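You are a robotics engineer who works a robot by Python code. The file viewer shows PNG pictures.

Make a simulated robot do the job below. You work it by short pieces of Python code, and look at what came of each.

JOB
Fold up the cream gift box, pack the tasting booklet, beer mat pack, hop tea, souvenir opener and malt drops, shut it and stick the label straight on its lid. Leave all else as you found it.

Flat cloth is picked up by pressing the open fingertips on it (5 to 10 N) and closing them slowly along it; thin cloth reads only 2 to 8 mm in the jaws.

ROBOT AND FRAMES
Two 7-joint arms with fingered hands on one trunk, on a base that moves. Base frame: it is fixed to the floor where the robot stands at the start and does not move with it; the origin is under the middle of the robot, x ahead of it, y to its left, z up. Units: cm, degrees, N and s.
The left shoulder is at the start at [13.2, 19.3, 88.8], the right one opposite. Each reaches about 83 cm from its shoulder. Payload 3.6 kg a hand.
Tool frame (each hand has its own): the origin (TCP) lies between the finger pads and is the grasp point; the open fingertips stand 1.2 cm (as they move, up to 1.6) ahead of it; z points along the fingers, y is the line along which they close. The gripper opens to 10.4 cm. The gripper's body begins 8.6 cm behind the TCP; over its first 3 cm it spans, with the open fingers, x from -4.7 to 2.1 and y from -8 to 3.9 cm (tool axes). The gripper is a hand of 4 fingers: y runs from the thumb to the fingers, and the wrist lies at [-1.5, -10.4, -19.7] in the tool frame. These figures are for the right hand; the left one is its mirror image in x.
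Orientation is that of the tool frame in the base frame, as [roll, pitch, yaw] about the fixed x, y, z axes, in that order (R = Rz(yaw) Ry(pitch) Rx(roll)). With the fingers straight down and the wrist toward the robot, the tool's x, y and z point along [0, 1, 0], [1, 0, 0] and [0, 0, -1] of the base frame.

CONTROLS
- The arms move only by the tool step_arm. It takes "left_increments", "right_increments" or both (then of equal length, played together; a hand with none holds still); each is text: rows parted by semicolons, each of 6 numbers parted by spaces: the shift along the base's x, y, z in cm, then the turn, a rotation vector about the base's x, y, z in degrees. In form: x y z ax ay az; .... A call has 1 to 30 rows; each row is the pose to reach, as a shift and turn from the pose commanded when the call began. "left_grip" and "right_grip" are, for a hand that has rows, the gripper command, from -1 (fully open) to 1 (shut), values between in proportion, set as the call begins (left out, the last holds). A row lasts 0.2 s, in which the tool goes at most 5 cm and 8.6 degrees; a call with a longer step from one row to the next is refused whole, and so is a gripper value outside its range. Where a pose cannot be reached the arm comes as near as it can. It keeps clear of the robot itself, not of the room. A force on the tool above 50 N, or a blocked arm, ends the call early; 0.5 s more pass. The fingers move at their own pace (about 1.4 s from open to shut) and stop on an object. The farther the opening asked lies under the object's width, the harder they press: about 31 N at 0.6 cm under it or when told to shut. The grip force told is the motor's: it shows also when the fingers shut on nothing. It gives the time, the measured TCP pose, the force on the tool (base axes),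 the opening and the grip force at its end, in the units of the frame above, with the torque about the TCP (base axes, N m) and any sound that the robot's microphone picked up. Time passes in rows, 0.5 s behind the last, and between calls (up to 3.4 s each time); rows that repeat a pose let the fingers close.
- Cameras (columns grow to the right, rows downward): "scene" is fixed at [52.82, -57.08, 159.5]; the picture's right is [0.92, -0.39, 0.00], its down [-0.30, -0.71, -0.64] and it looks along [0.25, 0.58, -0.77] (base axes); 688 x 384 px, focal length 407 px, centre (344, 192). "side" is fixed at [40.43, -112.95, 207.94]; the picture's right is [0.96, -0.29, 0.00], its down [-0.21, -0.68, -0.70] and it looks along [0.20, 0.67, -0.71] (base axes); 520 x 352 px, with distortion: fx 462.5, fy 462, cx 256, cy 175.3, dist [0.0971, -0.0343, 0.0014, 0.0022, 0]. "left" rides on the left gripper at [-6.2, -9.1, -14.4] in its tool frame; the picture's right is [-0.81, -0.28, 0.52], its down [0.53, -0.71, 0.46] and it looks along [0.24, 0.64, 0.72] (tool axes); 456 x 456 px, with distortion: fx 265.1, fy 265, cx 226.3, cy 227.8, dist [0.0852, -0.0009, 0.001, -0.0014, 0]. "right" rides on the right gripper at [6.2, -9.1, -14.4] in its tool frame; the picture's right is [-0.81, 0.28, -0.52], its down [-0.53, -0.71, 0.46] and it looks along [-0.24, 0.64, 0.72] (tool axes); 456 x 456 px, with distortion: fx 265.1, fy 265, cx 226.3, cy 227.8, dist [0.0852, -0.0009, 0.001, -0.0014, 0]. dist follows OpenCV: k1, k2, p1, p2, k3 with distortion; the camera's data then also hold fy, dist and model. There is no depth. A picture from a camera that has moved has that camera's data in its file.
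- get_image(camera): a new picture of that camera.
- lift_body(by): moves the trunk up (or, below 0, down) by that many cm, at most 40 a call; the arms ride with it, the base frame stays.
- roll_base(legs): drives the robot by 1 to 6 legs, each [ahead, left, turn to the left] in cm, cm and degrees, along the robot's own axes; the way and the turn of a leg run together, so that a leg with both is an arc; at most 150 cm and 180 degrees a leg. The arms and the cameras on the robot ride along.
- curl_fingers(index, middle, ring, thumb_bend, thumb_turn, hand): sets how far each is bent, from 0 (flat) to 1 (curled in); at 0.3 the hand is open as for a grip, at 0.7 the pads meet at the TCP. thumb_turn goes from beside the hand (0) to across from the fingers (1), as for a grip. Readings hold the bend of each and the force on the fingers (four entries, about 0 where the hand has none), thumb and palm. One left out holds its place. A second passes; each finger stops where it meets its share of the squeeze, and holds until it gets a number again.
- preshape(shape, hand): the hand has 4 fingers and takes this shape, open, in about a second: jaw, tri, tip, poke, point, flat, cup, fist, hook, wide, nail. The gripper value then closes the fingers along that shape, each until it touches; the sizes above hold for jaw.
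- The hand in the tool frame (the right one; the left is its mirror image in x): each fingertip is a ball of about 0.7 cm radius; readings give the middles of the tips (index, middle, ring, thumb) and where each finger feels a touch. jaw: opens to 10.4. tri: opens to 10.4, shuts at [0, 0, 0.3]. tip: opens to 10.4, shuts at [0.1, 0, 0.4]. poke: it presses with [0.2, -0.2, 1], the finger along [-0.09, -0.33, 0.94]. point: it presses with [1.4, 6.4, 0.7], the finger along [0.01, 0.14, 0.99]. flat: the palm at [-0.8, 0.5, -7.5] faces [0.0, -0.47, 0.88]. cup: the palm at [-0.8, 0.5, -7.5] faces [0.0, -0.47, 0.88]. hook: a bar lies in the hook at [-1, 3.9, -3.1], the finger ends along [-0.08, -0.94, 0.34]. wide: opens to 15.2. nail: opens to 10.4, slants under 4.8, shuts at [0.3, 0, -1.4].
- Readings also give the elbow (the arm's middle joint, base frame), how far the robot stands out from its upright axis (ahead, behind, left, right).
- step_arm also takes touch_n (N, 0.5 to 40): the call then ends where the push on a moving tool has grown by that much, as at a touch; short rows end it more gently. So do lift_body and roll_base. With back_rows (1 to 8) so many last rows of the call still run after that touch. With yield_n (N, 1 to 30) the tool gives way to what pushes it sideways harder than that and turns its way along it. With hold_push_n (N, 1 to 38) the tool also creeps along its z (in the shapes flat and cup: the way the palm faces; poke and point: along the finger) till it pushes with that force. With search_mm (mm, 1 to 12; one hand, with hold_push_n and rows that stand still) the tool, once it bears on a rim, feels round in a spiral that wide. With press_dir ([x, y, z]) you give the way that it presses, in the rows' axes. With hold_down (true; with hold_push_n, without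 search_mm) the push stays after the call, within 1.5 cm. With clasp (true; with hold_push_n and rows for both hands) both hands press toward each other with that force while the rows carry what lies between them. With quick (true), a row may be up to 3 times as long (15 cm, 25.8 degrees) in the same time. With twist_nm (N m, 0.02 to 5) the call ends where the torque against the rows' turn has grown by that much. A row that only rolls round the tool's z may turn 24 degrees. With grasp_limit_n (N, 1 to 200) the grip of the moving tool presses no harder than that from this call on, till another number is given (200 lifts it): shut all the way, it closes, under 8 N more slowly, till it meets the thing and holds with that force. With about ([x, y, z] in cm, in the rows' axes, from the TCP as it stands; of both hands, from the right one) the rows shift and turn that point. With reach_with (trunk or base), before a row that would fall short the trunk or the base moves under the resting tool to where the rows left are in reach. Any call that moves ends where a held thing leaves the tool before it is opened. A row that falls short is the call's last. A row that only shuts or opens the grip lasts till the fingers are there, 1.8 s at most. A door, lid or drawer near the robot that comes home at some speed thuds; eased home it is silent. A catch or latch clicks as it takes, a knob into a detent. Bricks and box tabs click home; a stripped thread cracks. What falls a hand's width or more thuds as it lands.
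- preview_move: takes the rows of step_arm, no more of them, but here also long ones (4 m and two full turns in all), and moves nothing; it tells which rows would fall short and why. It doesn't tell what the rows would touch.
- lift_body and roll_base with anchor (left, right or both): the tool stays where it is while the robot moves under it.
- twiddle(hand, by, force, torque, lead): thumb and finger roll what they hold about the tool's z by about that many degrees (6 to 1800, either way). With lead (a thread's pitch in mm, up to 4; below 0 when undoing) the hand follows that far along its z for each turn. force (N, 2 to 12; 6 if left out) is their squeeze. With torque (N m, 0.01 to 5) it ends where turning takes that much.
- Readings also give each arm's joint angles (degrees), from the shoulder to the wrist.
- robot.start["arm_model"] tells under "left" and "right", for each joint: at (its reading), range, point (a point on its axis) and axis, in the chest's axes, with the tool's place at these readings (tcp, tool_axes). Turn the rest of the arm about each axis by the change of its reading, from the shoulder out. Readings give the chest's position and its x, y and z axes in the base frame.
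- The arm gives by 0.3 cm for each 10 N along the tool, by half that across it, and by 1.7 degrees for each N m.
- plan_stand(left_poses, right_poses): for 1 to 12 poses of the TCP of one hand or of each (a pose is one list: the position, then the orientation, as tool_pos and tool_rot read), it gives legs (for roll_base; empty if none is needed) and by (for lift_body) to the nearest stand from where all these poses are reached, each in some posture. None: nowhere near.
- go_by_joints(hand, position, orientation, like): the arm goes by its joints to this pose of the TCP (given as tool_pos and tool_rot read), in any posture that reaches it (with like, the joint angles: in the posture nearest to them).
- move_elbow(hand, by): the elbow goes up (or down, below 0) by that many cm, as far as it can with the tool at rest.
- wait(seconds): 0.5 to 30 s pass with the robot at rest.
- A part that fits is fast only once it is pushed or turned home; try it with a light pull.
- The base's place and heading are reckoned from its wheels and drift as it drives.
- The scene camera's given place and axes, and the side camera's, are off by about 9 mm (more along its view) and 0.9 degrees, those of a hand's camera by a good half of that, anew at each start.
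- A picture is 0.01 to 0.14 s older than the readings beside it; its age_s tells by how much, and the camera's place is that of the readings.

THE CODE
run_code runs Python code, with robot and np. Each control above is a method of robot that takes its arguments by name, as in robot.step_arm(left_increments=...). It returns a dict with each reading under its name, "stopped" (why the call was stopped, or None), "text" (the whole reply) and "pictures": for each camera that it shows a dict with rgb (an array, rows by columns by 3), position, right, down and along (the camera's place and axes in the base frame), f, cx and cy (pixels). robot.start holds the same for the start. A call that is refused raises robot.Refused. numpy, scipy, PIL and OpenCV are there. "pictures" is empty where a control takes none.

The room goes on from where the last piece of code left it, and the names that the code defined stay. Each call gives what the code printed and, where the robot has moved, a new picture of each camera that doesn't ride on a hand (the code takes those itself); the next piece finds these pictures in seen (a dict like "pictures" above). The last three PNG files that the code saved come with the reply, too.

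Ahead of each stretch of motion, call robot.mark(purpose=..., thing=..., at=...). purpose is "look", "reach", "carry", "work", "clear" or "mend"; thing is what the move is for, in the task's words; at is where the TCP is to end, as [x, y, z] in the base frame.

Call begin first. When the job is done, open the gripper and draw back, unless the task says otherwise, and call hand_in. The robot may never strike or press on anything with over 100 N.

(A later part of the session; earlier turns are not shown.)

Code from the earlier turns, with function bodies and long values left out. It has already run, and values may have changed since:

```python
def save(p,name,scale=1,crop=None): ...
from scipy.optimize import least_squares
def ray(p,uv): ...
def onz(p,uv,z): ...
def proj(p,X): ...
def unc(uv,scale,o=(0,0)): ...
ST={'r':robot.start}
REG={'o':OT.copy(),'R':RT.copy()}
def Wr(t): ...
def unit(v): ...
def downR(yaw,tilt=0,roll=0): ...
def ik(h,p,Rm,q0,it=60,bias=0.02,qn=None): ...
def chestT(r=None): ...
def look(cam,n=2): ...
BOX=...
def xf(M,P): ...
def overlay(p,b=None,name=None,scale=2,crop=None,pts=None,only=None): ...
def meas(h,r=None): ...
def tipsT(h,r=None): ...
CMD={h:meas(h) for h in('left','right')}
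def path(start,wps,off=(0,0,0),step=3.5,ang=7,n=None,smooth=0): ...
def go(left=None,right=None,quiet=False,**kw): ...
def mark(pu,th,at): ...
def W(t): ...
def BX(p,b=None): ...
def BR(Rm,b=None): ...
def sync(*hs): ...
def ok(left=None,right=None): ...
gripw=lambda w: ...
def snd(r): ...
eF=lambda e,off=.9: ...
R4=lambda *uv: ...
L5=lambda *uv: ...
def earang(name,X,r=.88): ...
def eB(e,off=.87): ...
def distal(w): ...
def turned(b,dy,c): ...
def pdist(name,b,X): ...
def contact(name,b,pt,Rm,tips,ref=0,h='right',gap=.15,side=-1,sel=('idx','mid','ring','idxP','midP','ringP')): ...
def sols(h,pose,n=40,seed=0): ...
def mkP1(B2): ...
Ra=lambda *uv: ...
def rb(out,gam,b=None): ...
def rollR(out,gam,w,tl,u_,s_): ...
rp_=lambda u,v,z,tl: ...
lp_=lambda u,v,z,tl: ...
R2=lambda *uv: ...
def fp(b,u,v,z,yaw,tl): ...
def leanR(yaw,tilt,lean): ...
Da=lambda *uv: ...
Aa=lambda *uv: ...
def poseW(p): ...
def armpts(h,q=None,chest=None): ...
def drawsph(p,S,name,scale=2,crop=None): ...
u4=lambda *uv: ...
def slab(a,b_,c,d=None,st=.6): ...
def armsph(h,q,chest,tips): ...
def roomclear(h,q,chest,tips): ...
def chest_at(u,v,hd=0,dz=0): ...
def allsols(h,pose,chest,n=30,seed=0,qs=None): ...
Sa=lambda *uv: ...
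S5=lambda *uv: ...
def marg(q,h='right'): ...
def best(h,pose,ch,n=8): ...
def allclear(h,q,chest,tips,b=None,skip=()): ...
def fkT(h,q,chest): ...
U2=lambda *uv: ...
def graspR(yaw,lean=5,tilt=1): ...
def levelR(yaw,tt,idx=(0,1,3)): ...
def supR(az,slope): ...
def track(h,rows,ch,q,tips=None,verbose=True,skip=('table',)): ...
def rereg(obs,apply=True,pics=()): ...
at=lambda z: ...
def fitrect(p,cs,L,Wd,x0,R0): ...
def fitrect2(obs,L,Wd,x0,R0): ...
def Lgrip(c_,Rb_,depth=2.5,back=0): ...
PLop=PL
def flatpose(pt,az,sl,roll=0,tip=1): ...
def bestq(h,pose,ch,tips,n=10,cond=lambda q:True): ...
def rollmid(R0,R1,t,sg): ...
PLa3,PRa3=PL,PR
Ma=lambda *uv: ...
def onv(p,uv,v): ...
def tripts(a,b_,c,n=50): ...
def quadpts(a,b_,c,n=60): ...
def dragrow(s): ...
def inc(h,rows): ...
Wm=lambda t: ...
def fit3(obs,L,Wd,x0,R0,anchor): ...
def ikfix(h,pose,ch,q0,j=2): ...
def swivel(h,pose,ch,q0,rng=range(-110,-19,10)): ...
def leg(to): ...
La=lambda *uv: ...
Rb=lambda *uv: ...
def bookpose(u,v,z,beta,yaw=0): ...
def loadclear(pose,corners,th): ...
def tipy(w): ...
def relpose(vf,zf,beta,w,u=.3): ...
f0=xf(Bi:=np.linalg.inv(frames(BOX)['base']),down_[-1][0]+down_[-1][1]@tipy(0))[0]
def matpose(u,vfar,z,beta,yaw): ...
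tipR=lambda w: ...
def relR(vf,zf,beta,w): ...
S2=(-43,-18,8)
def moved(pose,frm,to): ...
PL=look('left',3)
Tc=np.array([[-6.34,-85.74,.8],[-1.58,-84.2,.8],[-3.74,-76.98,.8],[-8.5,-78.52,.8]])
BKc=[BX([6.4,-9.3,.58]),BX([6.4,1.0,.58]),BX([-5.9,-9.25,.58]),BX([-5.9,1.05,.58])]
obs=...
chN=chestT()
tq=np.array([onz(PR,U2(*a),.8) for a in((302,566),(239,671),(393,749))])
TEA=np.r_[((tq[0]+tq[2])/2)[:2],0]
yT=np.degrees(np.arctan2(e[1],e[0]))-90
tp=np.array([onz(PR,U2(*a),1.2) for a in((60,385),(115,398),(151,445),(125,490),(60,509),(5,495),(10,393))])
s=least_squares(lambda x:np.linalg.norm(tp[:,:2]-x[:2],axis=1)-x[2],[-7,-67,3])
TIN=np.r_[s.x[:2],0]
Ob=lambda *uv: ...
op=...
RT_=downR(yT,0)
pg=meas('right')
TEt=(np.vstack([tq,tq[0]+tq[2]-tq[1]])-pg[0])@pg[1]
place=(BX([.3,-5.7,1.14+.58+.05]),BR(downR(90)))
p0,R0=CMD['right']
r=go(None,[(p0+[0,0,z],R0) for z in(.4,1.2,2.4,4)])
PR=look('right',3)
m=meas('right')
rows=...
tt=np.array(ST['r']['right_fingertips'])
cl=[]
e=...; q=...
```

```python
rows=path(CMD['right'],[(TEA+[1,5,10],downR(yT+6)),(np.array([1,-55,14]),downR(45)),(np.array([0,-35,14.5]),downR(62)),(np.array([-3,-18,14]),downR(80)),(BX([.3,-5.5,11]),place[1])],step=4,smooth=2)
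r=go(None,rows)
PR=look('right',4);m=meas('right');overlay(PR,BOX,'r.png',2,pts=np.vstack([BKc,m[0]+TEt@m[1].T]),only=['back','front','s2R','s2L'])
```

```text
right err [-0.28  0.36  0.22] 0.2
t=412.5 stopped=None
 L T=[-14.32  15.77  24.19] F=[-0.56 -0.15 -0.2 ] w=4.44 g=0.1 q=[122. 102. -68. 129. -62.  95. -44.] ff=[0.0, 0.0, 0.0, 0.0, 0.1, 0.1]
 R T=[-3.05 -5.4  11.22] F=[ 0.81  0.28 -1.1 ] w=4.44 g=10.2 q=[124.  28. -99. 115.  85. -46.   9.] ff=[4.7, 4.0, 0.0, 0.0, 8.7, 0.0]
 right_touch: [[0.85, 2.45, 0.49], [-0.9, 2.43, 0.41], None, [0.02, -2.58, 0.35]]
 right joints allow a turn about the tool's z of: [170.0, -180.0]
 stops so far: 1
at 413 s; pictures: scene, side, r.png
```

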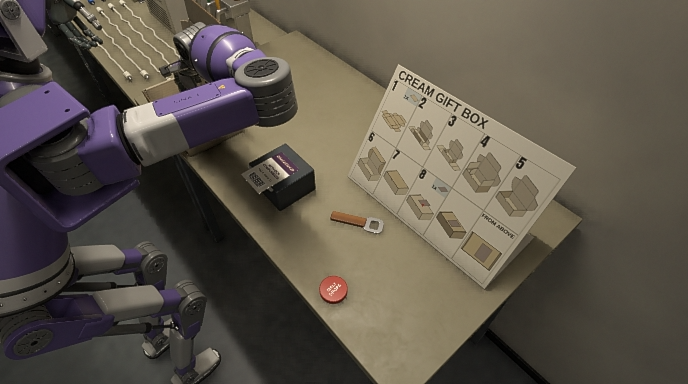

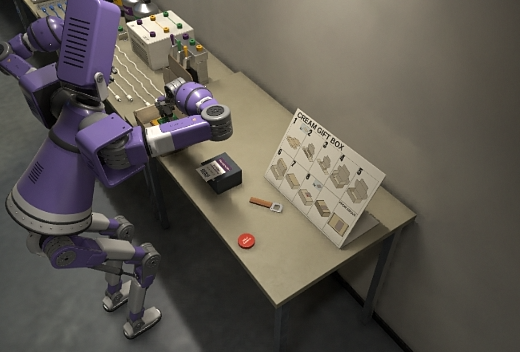

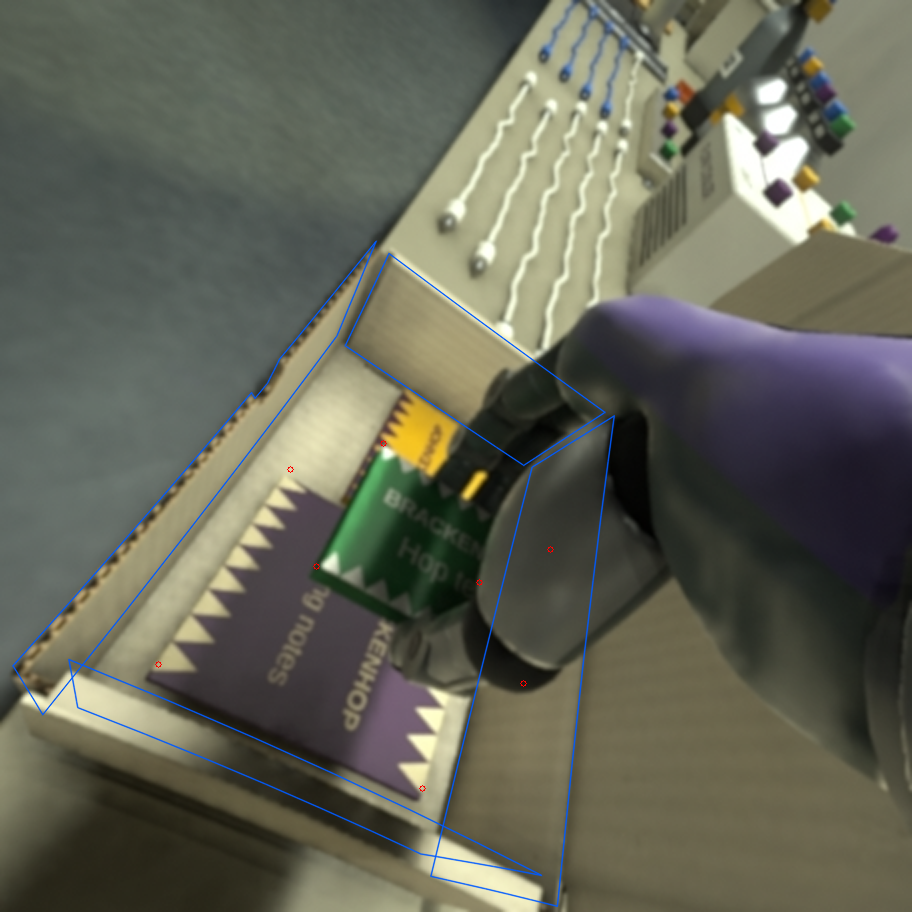

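```python
ob=np.array([onz(PR,U2(*a),.58) for a in((419,798),(148,678),(286,477))]);dv=(ob-np.array([BKc[0],BKc[2],BKc[3]]));print(dv.round(2));dv=dv.mean(0);dv[2]=0
def shiftreg(dv):
    REG['o']=Wr(dv)
    for h in CMD:CMD[h]=(CMD[h][0]-dv,CMD[h][1])
shiftreg(dv);TIN=TIN-dv;chN=chestT()
OPo=-dv.copy()
place=(BX([.3,-5.6,1.14+.58]),BR(downR(90)))
rows=path(CMD['right'],[(place[0]+[0,0,7],place[1]),(place[0]+[0,0,.8],place[1])],step=2.6)
r=go(None,rows,quiet=True)
r=go(None,path(CMD['right'],[(place[0]+[0,0,-.6],place[1])],step=.3),touch_n=2.5);print(xf(Bi,tipsT('right')).round(2))
if r['stopped']:
    mark('clear','hop tea',place[0]+[0,0,10])
    p0,R0=CMD['right']
    r=go(None,[(p0,R0),(p0+[0,0,.1],R0),(p0+[0,.1,1.5],R0),(p0+[0,.3,4],R0),(p0+[-.2,.3,7],R0),(p0+[-.5,0,9.5],R0)],right_grip=gripw(6.0));snd(r)
PR=look('right',4);PL=look('left',3);overlay(PR,BOX,'r.png',2,pts=BKc,only=['back','front','s2R','s2L']);save(PL,'l.png',4,(250,180,456,400))
```

```text
[[-0.03 -0.37 -0.  ]
 [-0.04 -0.54 -0.  ]
 [-0.   -0.51 -0.  ]]
   right err [-0.1   0.05 -0.09] 0.3
   right err [-0.06  0.05  0.57] 0.2
t=415.1 stopped=stopped in row 4 (right hand): the force on the tool changed by as much as was asked; the commanded pose now lies on the row's line, as far along as the tool got
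 L T=[-14.31  16.29  24.19] F=[-0.29 -0.64  0.1 ] w=4.44 g=0.0 q=[122. 102. -68. 129. -62.  96. -44.] ff=[0.0, 0.0, 0.0, 0.1, 0.0, 0.1]
 R T=[-2.83 -5.81  1.69] F=[-0.45  0.24  0.4 ] w=4.42 g=10.1 q=[ 114.   28. -105.  112.   73.  -39.    8.] ff=[4.8, 5.0, 0.0, 0.0, 9.4, 0.1]
 right_touch: [[0.91, 2.44, 0.4], [-0.88, 2.42, 0.36], None, [0.0, -2.68, 0.32]]
 right joints allow a turn about the tool's z of: [150.0, -170.0]
 stops so far: 1
 stopped in row 4 (right hand): the force on the tool changed by as much as was asked; the commanded pose now lies on the row's line, as far along as the tool got
[[-0.71 -2.61  1.39]
 [ 1.13 -2.66  1.32]
 [ 2.73 -5.89  8.15]
 [ 0.25 -8.68  1.38]]
   right err [0.14 0.03 0.02] 0.1
t=417.6 stopped=None
 L T=[-14.3   16.29  24.18] F=[-0.58  1.21 -0.1 ] w=4.44 g=0.0 q=[122. 102. -68. 129. -62.  96. -44.] ff=[0.0, 0.0, 0.1, 0.0, 0.1, 0.0]
 R T=[-3.18 -5.78 11.21] F=[-0.01  0.32 -0.1 ] w=6.03 g=0.0 q=[124.  30. -98. 117.  84. -46.   9.] ff=[0.0, 0.0, 0.1, 0.0, 0.1, 0.0]
 right joints allow a turn about the tool's z of: [150.0, -180.0]
 stops so far: 1
[]
at 418 s; pictures: scene, side, r.png, l.png
```

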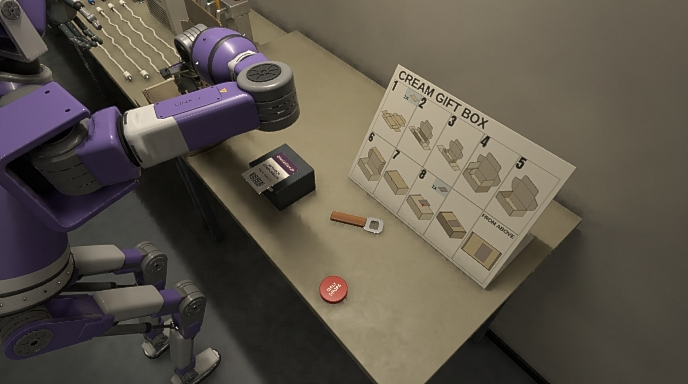

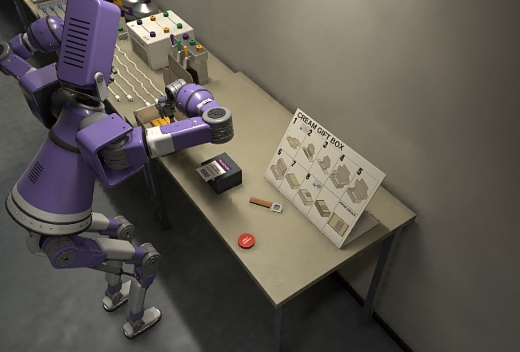

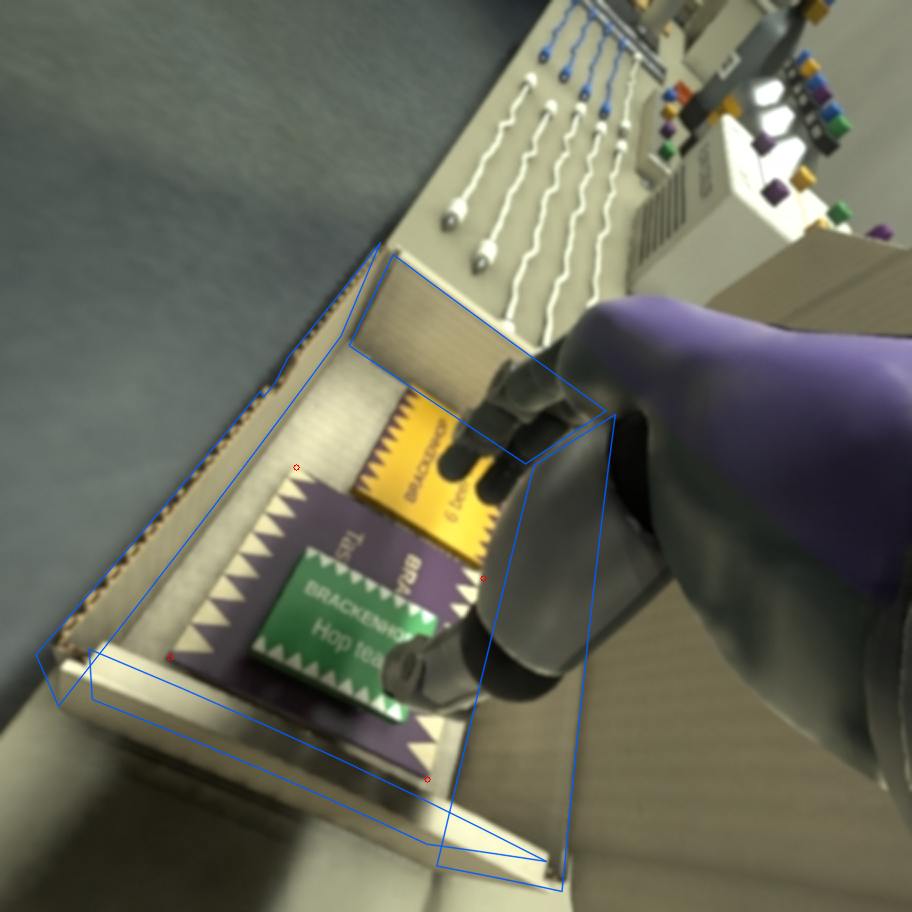

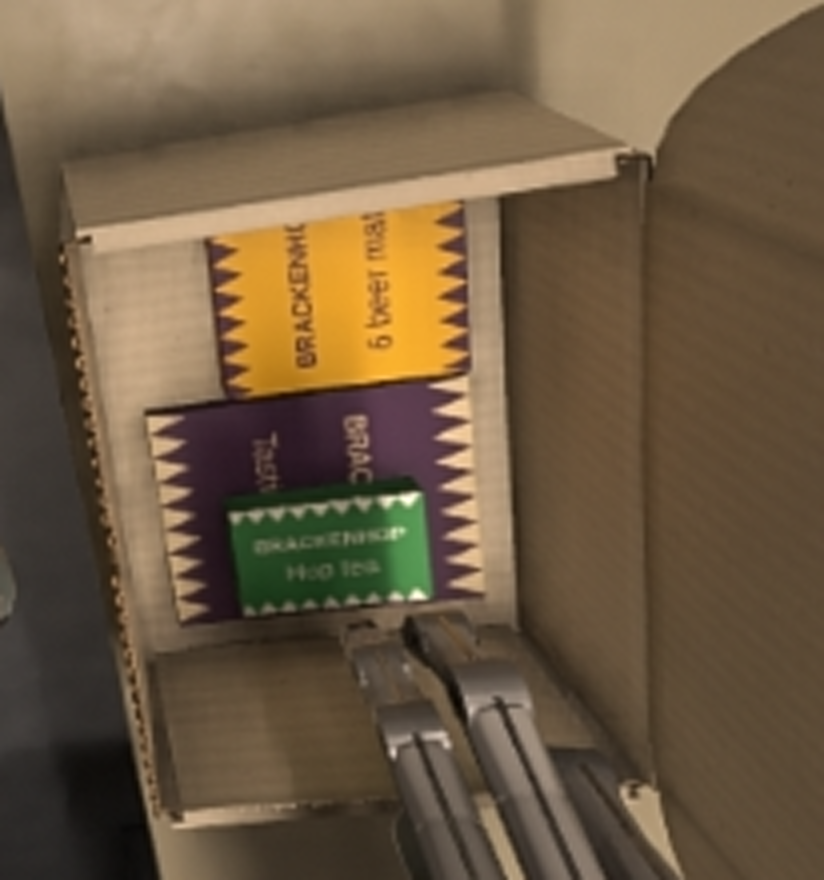

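```python
eO=unit(np.array([.555,-.832,0]));OE=np.array([4.85,-51.6,0]);yO=np.degrees(np.arctan2(eO[1],eO[0]))+90
OP=OE+eO*6.8;print(OP,yO)
rows=path(CMD['right'],[(np.array([-3,-12,14]),downR(84)),(np.array([0,-30,14.5]),downR(62)),(np.array([5,-48,13]),downR(42)),(OP+[0,0,6.5],downR(yO))],step=4.2,smooth=2)
q=np.array(ST['r']['right_joint angles']);cl=[]
for i,p in enumerate(rows):
    q,e=ik('right',chN[1].T@(p[0]-chN[0]),chN[1].T@p[1],q);cl.append((allclear('right',q,chN,tt)[0][0],int(q[3])))
print(cl,q.round(0))
if ok(None,rows):
    mark('reach','souvenir opener',OP+[0,0,.9])
    r=go(None,rows,right_grip=gripw(4.2))
    PR=look('right',5);overlay(PR,BOX,'r.png',2,pts=[OE+[0,0,.5],OP+[0,0,.5]],only=[])
```

```text
[  8.62 -57.26   0.  ] 33.705956538193966
[(3.8, 121), (4.1, 125), (3.6, 129), (3.1, 131), (3.6, 133), (5.9, 133), (5.7, 131), (5.4, 129), (5.2, 125), (4.9, 121), (4.6, 116), (5.9, 110), (7.8, 104), (5.6, 97)] [ 125.   94. -107.   97.  107.  -44.  -32.]
   right err [0.13 0.1  0.17] 0.7
t=420.8 stopped=None
 L T=[-14.29  16.28  24.2 ] F=[-0.65 -0.43 -0.1 ] w=4.44 g=0.1 q=[119. 102. -65. 128. -62.  96. -44.] ff=[0.1, 0.1, 0.1, 0.0, 0.0, 0.0]
 R T=[  8.75 -57.16   6.67] F=[-0.25 -0.13 -0.2 ] w=4.23 g=0.2 q=[ 119.   94. -100.   97.  108.  -45.  -32.] ff=[0.0, 0.0, 0.1, 0.0, 0.1, 0.0]
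 right joints allow a turn about the tool's z of: [180.0, -150.0]
 stops so far: 1
at 421 s; pictures: scene, side, r.png
```

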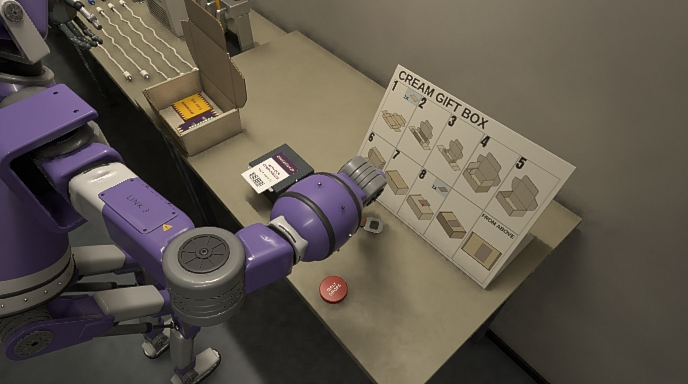

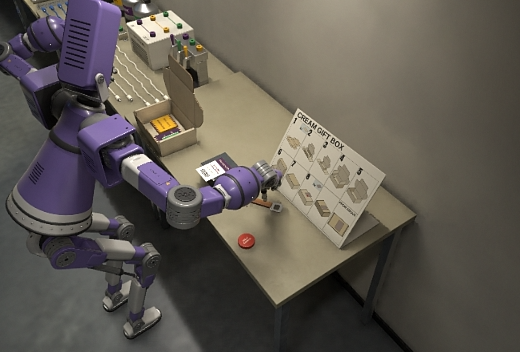

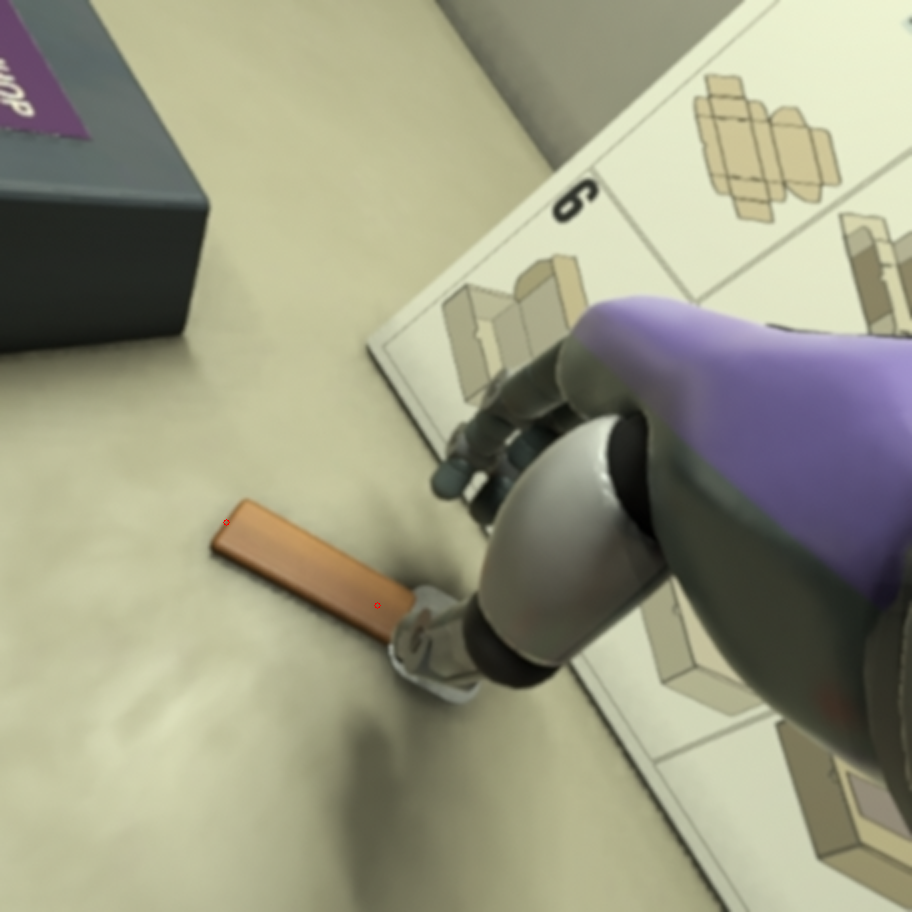

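```python
nO=np.array([-eO[1],eO[0],0])
def sil(p,pt):
    """silhouette edges of the handle across it, at the place pt on its axis"""
    a=proj(p,pt-eO*.5)[0];b_=proj(p,pt+eO*.5)[0];t_=unit(b_-a);n=np.array([-t_[1],t_[0]]);c=(a+b_)/2
    from scipy.ndimage import map_coordinates
    s=np.arange(-22,22,.1);im=p['rgb'].astype(float);f=im[...,1]-im[...,0]*.85
    g=np.mean([map_coordinates(im[...,1],[(c+k*t_)[1]+s*n[1],(c+k*t_)[0]+s*n[0]],order=1) for k in range(-4,5)],0)
    d=np.gradient(g);i0=d[:220].argmin();i1=220+d[220:].argmax();return c+s[i0]*n,c+s[i1]*n
def lines(p,pt):
    out=[]
    for uv in sil(p,pt):
        o,d=ray(p,uv);a=onz(p,uv,0);b_=onz(p,uv,1);out.append(((a-pt)@nO,(b_-a)@nO))
    return np.round(sorted(out),2)
print('now',lines(PR,OE+eO*4+[0,0,.2]).tolist())
print('side',lines(PRa3,np.array([4.67,-52.1,0])+eO*4+[0,0,.2]).tolist())
print('top',lines(PLop,np.array([4.67,-52.1,0])+eO*4+[0,0,.2]).tolist())
```

```text
now [[-1.26, -0.37], [1.57, -0.5]]
side [[-1.79, -2.11], [2.08, -2.33]]
top [[-1.35, 0.37], [1.23, 0.26]]
at 421 s; pictures: none, as the robot has not moved
```

```python
OP=OE+eO*7.25
r=robot.preshape(shape='nail',hand='right');ST['r']=r;print(r['right_fingertips'])
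RO=downR(yO);G=OP-RO@[.3,0,0];G[2]=0
r=go(None,path(CMD['right'],[(G+[0,0,2.2],RO)],step=1.1),right_grip=gripw(3.6));print(r['right_fingertips'],r['right_gripper_width']);print(tipsT('right').round(2))
PR=look('right',4);tp=tipsT('right');overlay(PR,BOX,'r.png',2,pts=[OE+[0,0,.5],OP+[0,0,.5],np.r_[tp[0,:2],-.25],np.r_[tp[3,:2],-.25]],only=[])
```

```text
[[0.17, 5.64, 0.3], [-0.88, -0.29, -4.54], [-2.51, -0.69, -5.47], [0.09, -5.81, 0.18]]
   right err [0.01 0.13 0.08] 0.6
t=423.0 stopped=None
 L T=[-14.3   16.29  24.19] F=[-0.4 -0.3 -1. ] w=4.44 g=0.1 q=[120. 102. -65. 128. -62.  96. -44.] ff=[0.0, 0.0, 0.1, 0.0, 0.1, 0.0]
 R T=[  9.05 -57.75   2.28] F=[-0.83 -0.69  0.5 ] w=4.0 g=0.0 q=[ 114.   91. -104.   92.  113.  -38.  -39.] ff=[0.1, 0.1, 0.0, 0.1, 0.0, 0.0]
 right joints allow a turn about the tool's z of: [10.0, -140.0]
 stops so far: 1
[[0.21, 2.5, -1.42], [-0.97, -0.28, -4.75], [-2.51, -0.69, -5.47], [0.12, -2.88, -1.31]] 4.0
[[ 11.02 -56.18   3.69]
 [  9.4  -58.73   7.02]
 [  9.93 -60.23   7.74]
 [  6.61 -59.26   3.61]]
at 423 s; pictures: scene, side, r.png
```

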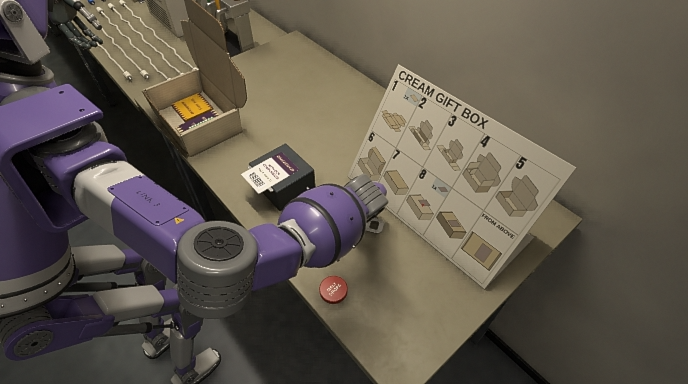

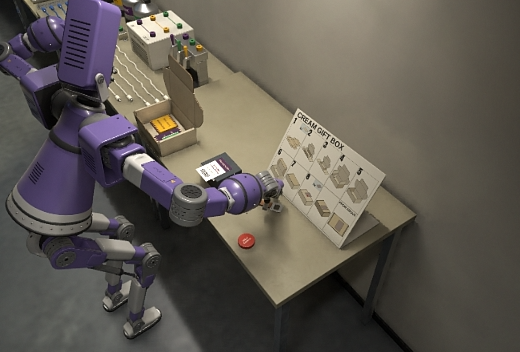

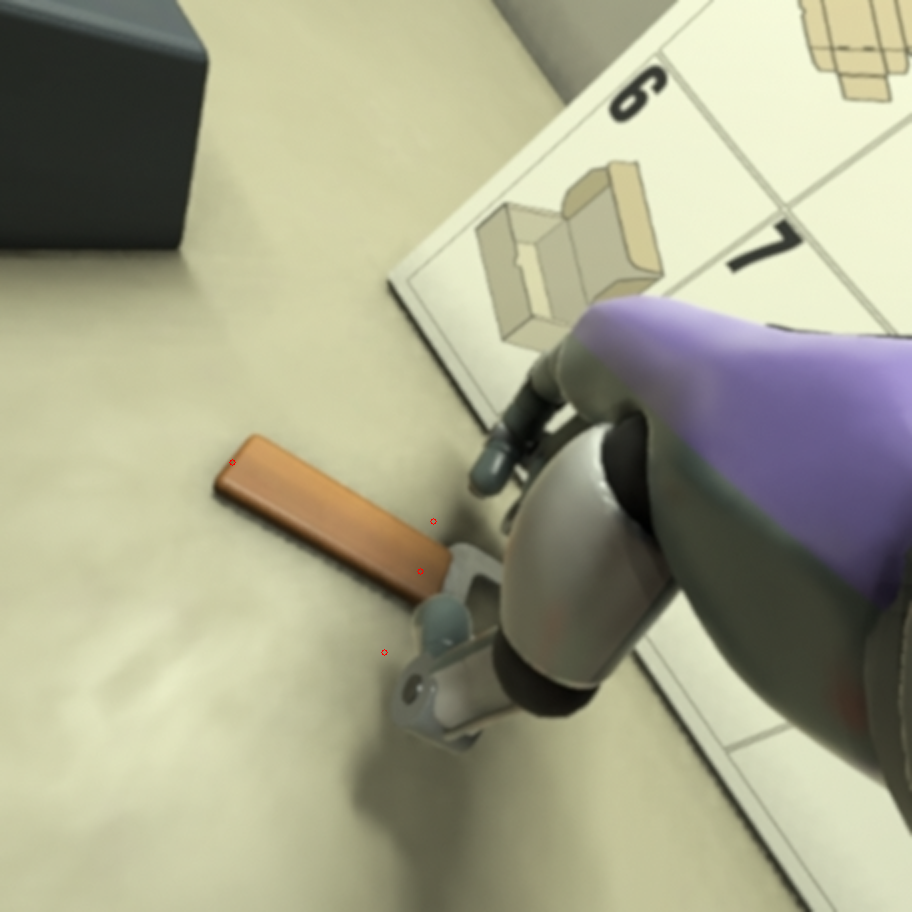

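```python
G=G+RO@[.1,.15,0]
rows=path(CMD['right'],[(G+[0,0,-.2],RO)],step=.9)+path((G+[0,0,-.2],RO),[(G+[0,0,-1.7],RO)],step=.3)
r=go(None,rows,touch_n=3);print(tipsT('right').round(2))
if r['stopped'] and tipsT('right')[[0,3],2].min()<.75:
    r=go(None,[CMD['right']]*3,right_grip=1,grasp_limit_n=6,hold_push_n=3);print(tipsT('right').round(2),r['right_fingertips'])
PR=look('right',4);overlay(PR,BOX,'r.png',2,pts=[OE+[0,0,.5],OP+[0,0,.5]],only=[])
```

```text
right err [ 0.08 -0.    0.87] 0.5
t=425.5 stopped=stopped in row 8 (right hand): the force on the tool changed by as much as was asked; the commanded pose now lies on the row's line, as far along as the tool got
 L T=[-14.31  16.3   24.19] F=[ 0.59 -0.49  0.  ] w=4.44 g=0.0 q=[120. 102. -65. 128. -62.  96. -44.] ff=[0.0, 0.0, 0.1, 0.1, 0.2, 0.1]
 R T=[  9.19 -57.72  -0.83] F=[ 0.49 -0.46  0.7 ] w=3.53 g=0.0 q=[ 110.   88. -106.   90.  117.  -33.  -43.] ff=[1.5, 0.1, 0.1, 0.1, 0.1, 0.1]
 right_touch: [[0.46, 2.04, -0.65], None, None, None]
 right joints allow a turn about the tool's z of: [0.0, -130.0]
 stops so far: 1
 stopped in row 8 (right hand): the force on the tool changed by as much as was asked; the commanded pose now lies on the row's line, as far along as the tool got
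[[ 11.15 -56.15   0.58]
 [  9.34 -58.69   3.86]
 [ 10.06 -60.21   4.62]
 [  7.   -59.09   0.7 ]]
   right err [ 0.01 -0.11 -0.08] 0.0
t=427.5 stopped=None
 L T=[-14.31  16.3   24.19] F=[-0.8   0.13  1.  ] w=4.44 g=0.1 q=[120. 102. -65. 128. -62.  96. -44.] ff=[0.0, 0.1, 0.0, 0.1, 0.0, 0.1]
 R T=[  9.2  -57.83  -0.91] F=[ 0.04 -0.22  3.3 ] w=1.92 g=6.2 q=[ 110.   88. -105.   90.  117.  -33.  -43.] ff=[8.0, 0.1, 0.0, 0.0, 6.6, 0.0]
 left_mean force: [0.41, 0.19, -0.09]
 right_mean force: [-0.75, -0.48, 3.49]
 right_touch: [[0.07, 1.2, -1.0], None, None, [0.13, -1.24, -1.31]]
 right joints allow a turn about the tool's z of: [0.0, -130.0]
 stops so far: 1
[[ 10.35 -56.66   0.52]
 [  9.38 -58.81   4.79]
 [ 10.19 -60.25   5.5 ]
 [  7.43 -58.82   0.58]] [[0.33, 1.6, -1.43], [-0.88, -0.42, -5.71], [-2.52, -0.56, -6.43], [0.17, -2.03, -1.48]]
at 428 s; pictures: scene, side, r.png
```

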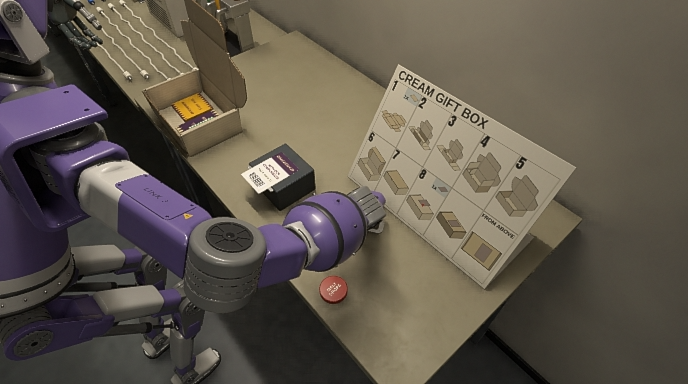

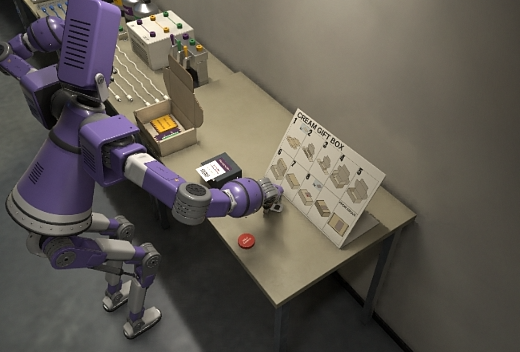

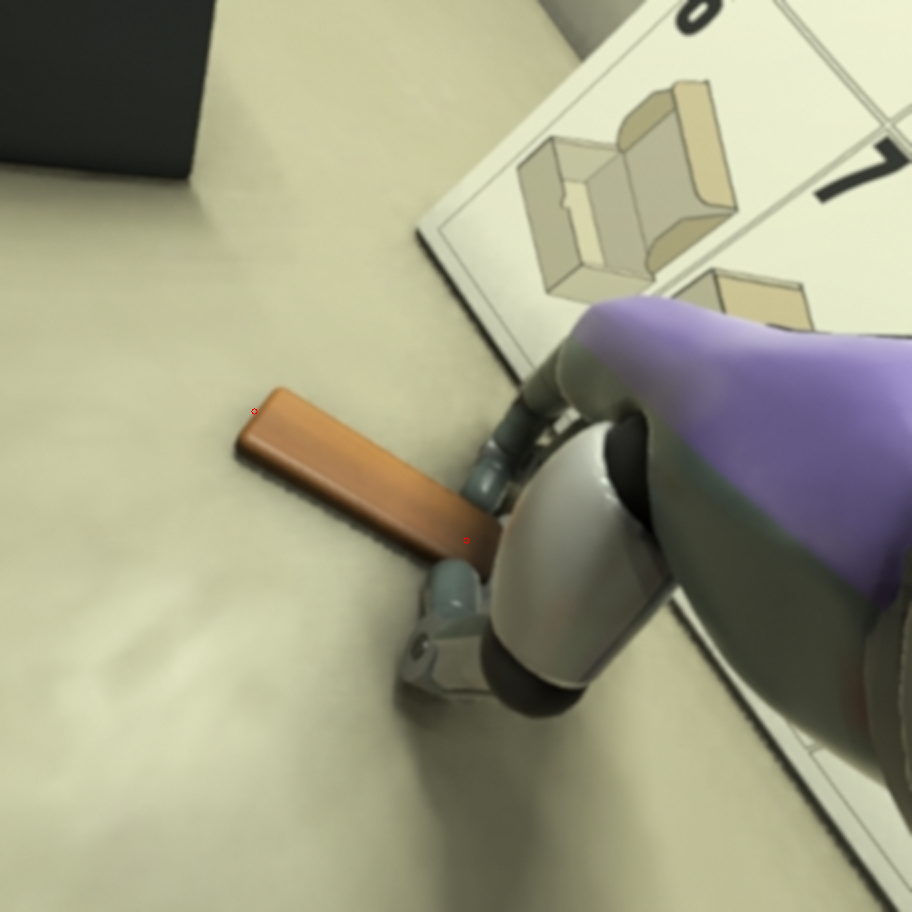

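```python
pg=meas('right');OPt=(np.array([OE+[0,0,.5],OP+[0,0,.5],OE+eO*12+[0,0,.3]])-pg[0])@pg[1]
mark('carry','souvenir opener',BX([1,-1,0]))
p0,R0=CMD['right']
r=go(None,[(p0+[0,0,z],R0) for z in(.4,1.1,1.9,2.7,3.5)]);print(r['right_fingertips'])
PR=look('right',4);m=meas('right');overlay(PR,BOX,'r.png',2,pts=m[0]+OPt@m[1].T,only=[]);PS=look('scene',3);PD=look('side',3)
save(PS,'s.png',7,(320,170,420,260));save(PD,'d.png',9,(230,160,310,230))
```

```text
right err [-0.07  0.27 -0.08] 0.0
t=428.9 stopped=None
 L T=[-14.29  16.3   24.19] F=[0. 0. 0.] w=4.44 g=0.1 q=[120. 102. -65. 128. -62.  96. -44.]
 R T=[  9.13 -57.56   2.51] F=[ 0.35 -0.94 -0.3 ] w=1.87 g=6.2 q=[ 112.   90. -102.   93.  112.  -38.  -38.] ff=[5.4, 0.1, 0.0, 0.1, 5.6, 0.0]
 right_touch: [[0.13, 1.11, -1.22], None, None, [0.19, -1.29, -1.3]]
 right joints allow a turn about the tool's z of: [10.0, -140.0]
 stops so far: 1
[[0.3, 1.6, -1.27], [-0.89, -0.42, -5.75], [-2.48, -0.5, -6.46], [0.12, -1.85, -1.51]]
at 429 s; pictures: scene, side, r.png, s.png, d.png
```

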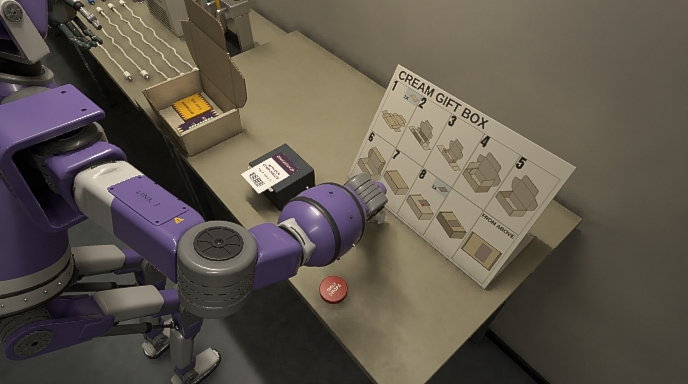

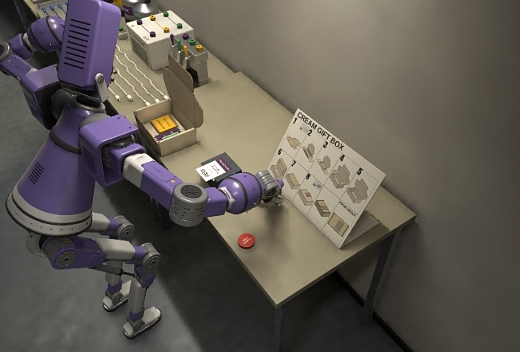

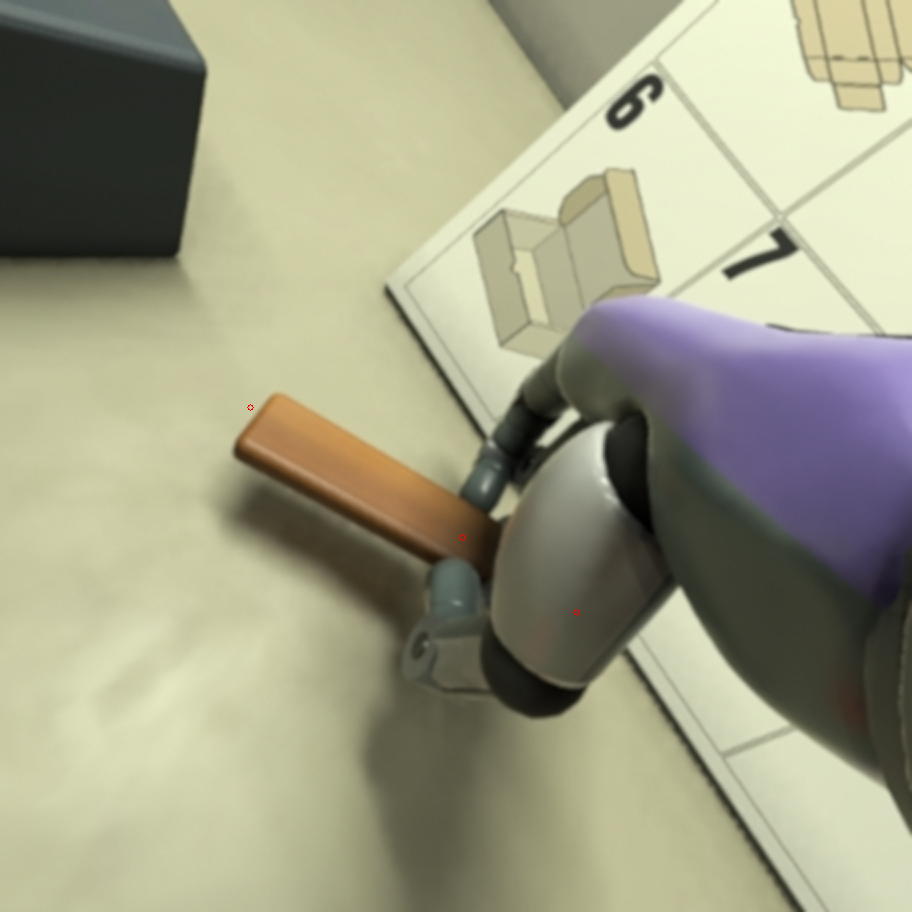

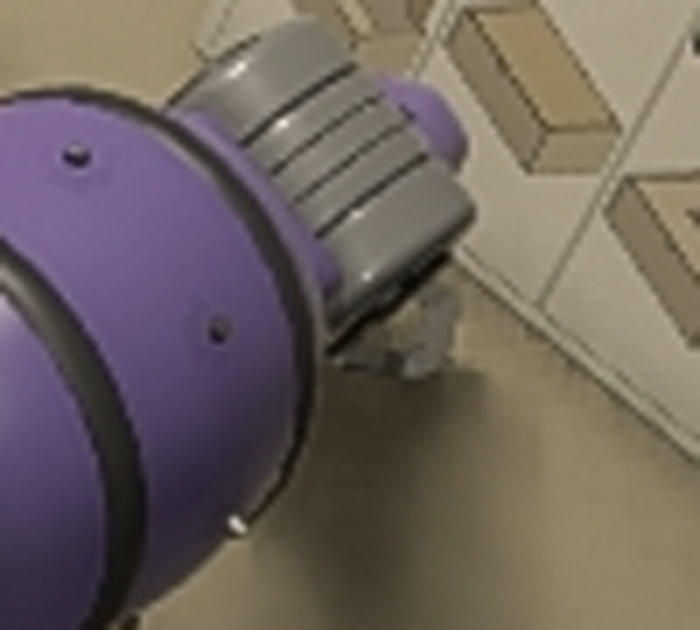

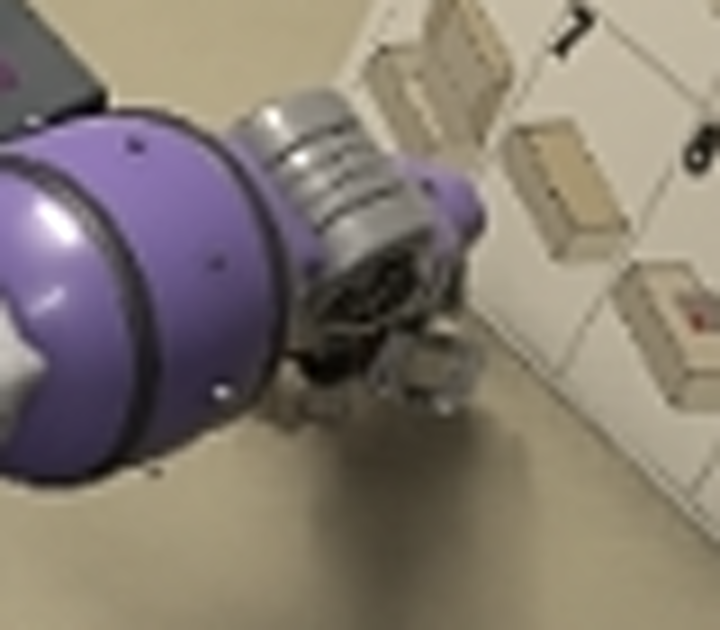

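```python
RB90=BR(downR(90));zO=-.91+.25   # TCP height over the surface that the opener lies on
place=(BX([1.9,-.5,.58+zO]),RB90)
rows=path(CMD['right'],[(G+[0,1,7],downR(yO+2)),(np.array([5,-49,12.5]),downR(42)),(np.array([-1,-33,13]),downR(60)),(np.array([-4,-18,13]),downR(78)),(BX([1.2,-1,10]),RB90)],step=3.3,ang=6,smooth=2)
tt=np.array(ST['r']['right_fingertips']);q=np.array(ST['r']['right_joint angles']);cl=[];OPq=np.array([[7.5,-1.2,-1.3],[7.5,1.2,-1.3],[0,0,0],[-4.6,-1.2,-1.3]])
for i,p in enumerate(rows+path(rows[-1],[place],step=3)):
    q,e=ik('right',chN[1].T@(p[0]-chN[0]),chN[1].T@p[1],q);cl.append((allclear('right',q,chN,tt)[0][0],loadclear(p,OPq,.7)[0][0],int(q[3])))
print(cl,q.round(0))
if ok(None,rows):
    r=go(None,rows)
    PR=look('right',4);m=meas('right');overlay(PR,BOX,'r.png',2,pts=np.vstack([BKc,m[0]+OPt@m[1].T]),only=['back','front','s2R','s2L']);PL=look('left',3);overlay(PL,BOX,'l.png',4,(250,180,456,400),pts=m[0]+OPt@m[1].T,only=[])
```

```text
[(6.1, 32.0, 96), (8.4, 30.0, 100), (8.5, 27.7, 106), (7.4, 25.4, 111), (6.4, 23.1, 116), (6.0, 20.9, 121), (5.9, 19.0, 125), (6.0, 17.3, 129), (6.1, 15.8, 132), (6.3, 13.8, 134), (6.6, 11.4, 136), (6.8, 8.6, 136), (5.2, 5.9, 136), (4.5, 4.4, 134), (4.7, 4.4, 132), (4.7, 4.4, 128), (4.4, 4.1, 124), (4.1, 3.7, 118), (3.7, 3.4, 113), (2.4, 3.1, 106), (2.0, 2.7, 105), (1.7, 2.4, 103), (1.3, 2.0, 101), (0.5, 1.2, 99)] [107.  19. -99.  99.  73. -42.   3.]
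   right err [-0.03 -0.08 -0.09] 0.6
t=433.4 stopped=None
 L T=[-14.3   16.29  24.19] F=[-1.16 -0.39  0.4 ] w=4.44 g=0.1 q=[120. 102. -64. 128. -61.  96. -44.] ff=[0.0, 0.1, 0.0, 0.0, 0.0, 0.0]
 R T=[-1.79 -1.36  9.91] F=[ 0.24 -0.59 -1.  ] w=1.87 g=5.9 q=[117.  22. -92. 108.  81. -51.   8.] ff=[6.2, 0.0, 0.1, 0.1, 6.2, 0.0]
 right_touch: [[0.1, 1.1, -1.07], None, None, [0.22, -1.33, -1.35]]
 right joints allow a turn about the tool's z of: [160.0, -170.0]
 stops so far: 1
at 433 s; pictures: scene, side, r.png, l.png
```

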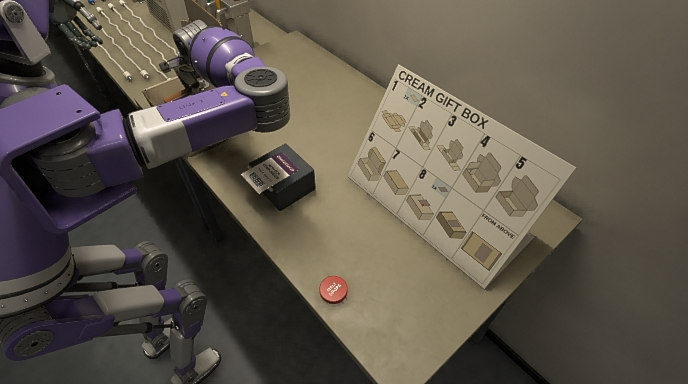

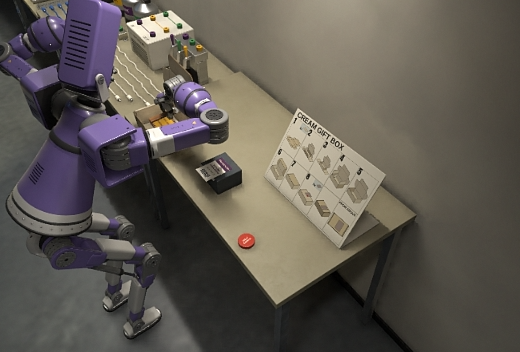

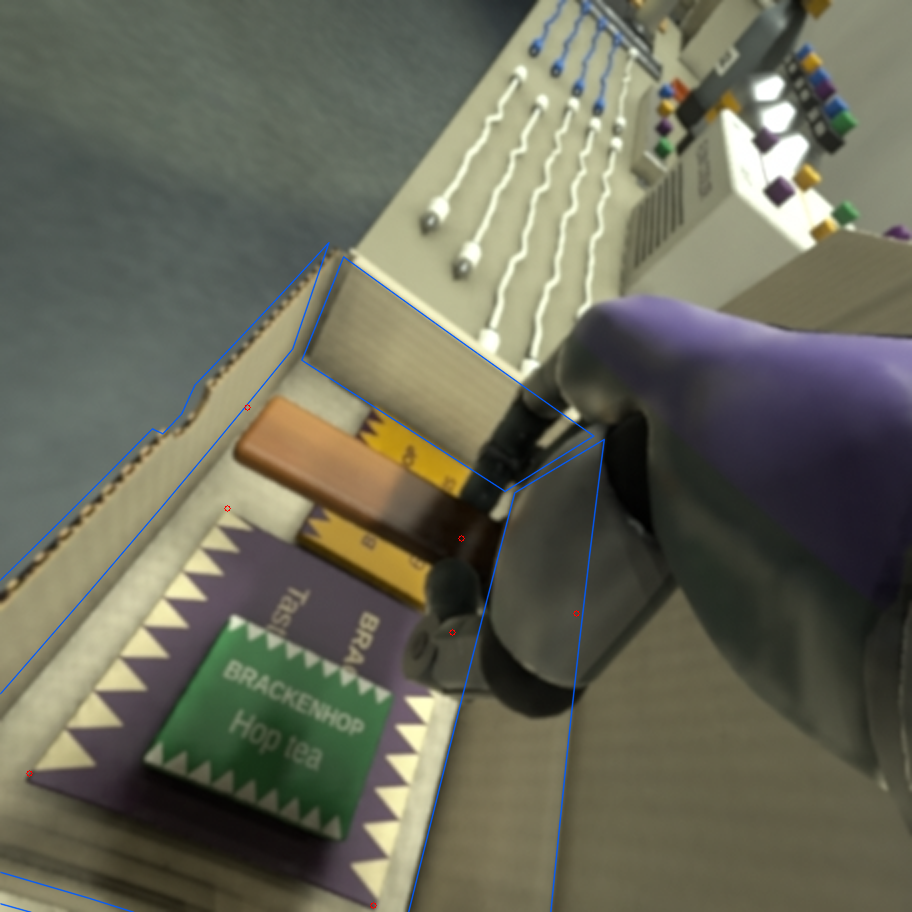

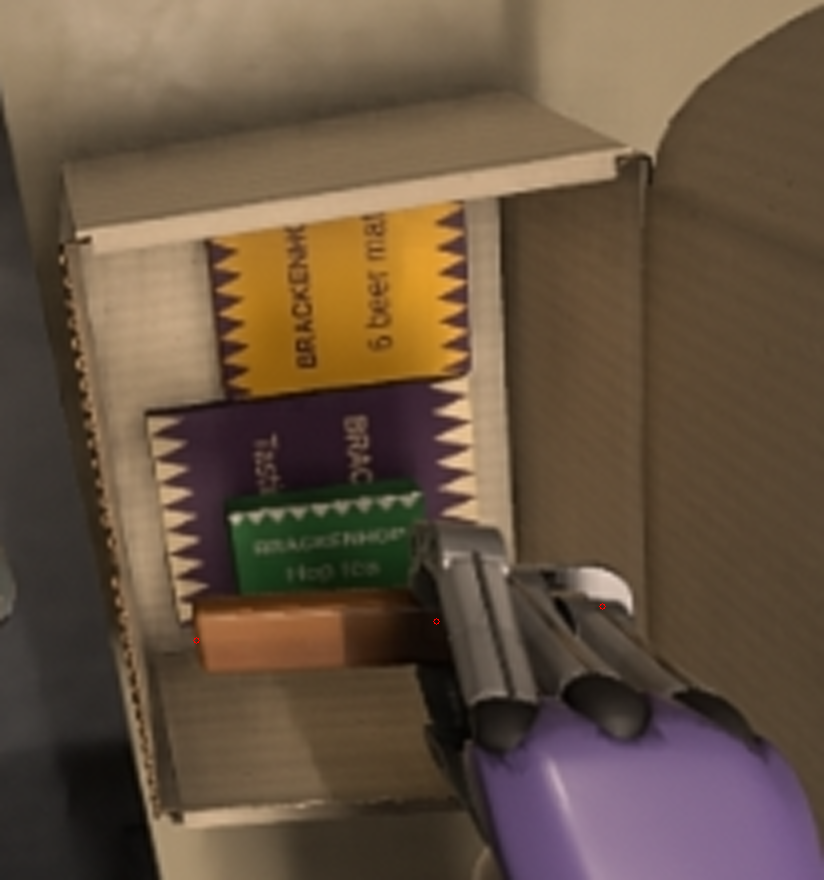

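```python
rows=path(CMD['right'],[(place[0]+[0,0,6],RB90),(place[0]+[0,0,1.4],RB90)],step=2.4)
r=go(None,rows,quiet=True)
r=go(None,path(CMD['right'],[(place[0]+[0,0,-.2],RB90)],step=.25),touch_n=2);print(xf(Bi,meas('right')[0]).round(2),xf(Bi,tipsT('right')).round(2))
PR=look('right',3);save(PR,'r.png',2)
```

```text
right err [ 0.04  0.18 -0.24] 0.6
   right err [0.06 0.15 1.3 ] 0.6
t=435.7 stopped=stopped in row 3 (right hand): the force on the tool changed by as much as was asked; the commanded pose now lies on the row's line, as far along as the tool got
 L T=[-14.3   16.29  24.19] F=[ 0.36 -0.21 -0.1 ] w=4.44 g=0.2 q=[120. 102. -65. 128. -62.  96. -44.]
 R T=[-0.98 -0.65  1.02] F=[-0.04 -0.82  0.8 ] w=1.87 g=6.2 q=[108.  20. -97. 101.  73. -44.   4.] ff=[6.4, 0.1, 0.0, 0.0, 7.2, 0.0]
 right_touch: [[0.06, 1.18, -1.1], None, None, [0.21, -1.34, -1.22]]
 right joints allow a turn about the tool's z of: [170.0, -140.0]
 stops so far: 1
 stopped in row 3 (right hand): the force on the tool changed by as much as was asked; the commanded pose now lies on the row's line, as far along as the tool got
[[ 1.96 -0.35  1.02]] [[ 1.67  1.24  2.3 ]
 [ 2.85 -0.82  6.77]
 [ 4.49 -0.72  7.56]
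 [ 1.65 -2.18  2.49]]
at 436 s; pictures: scene, side, r.png
```

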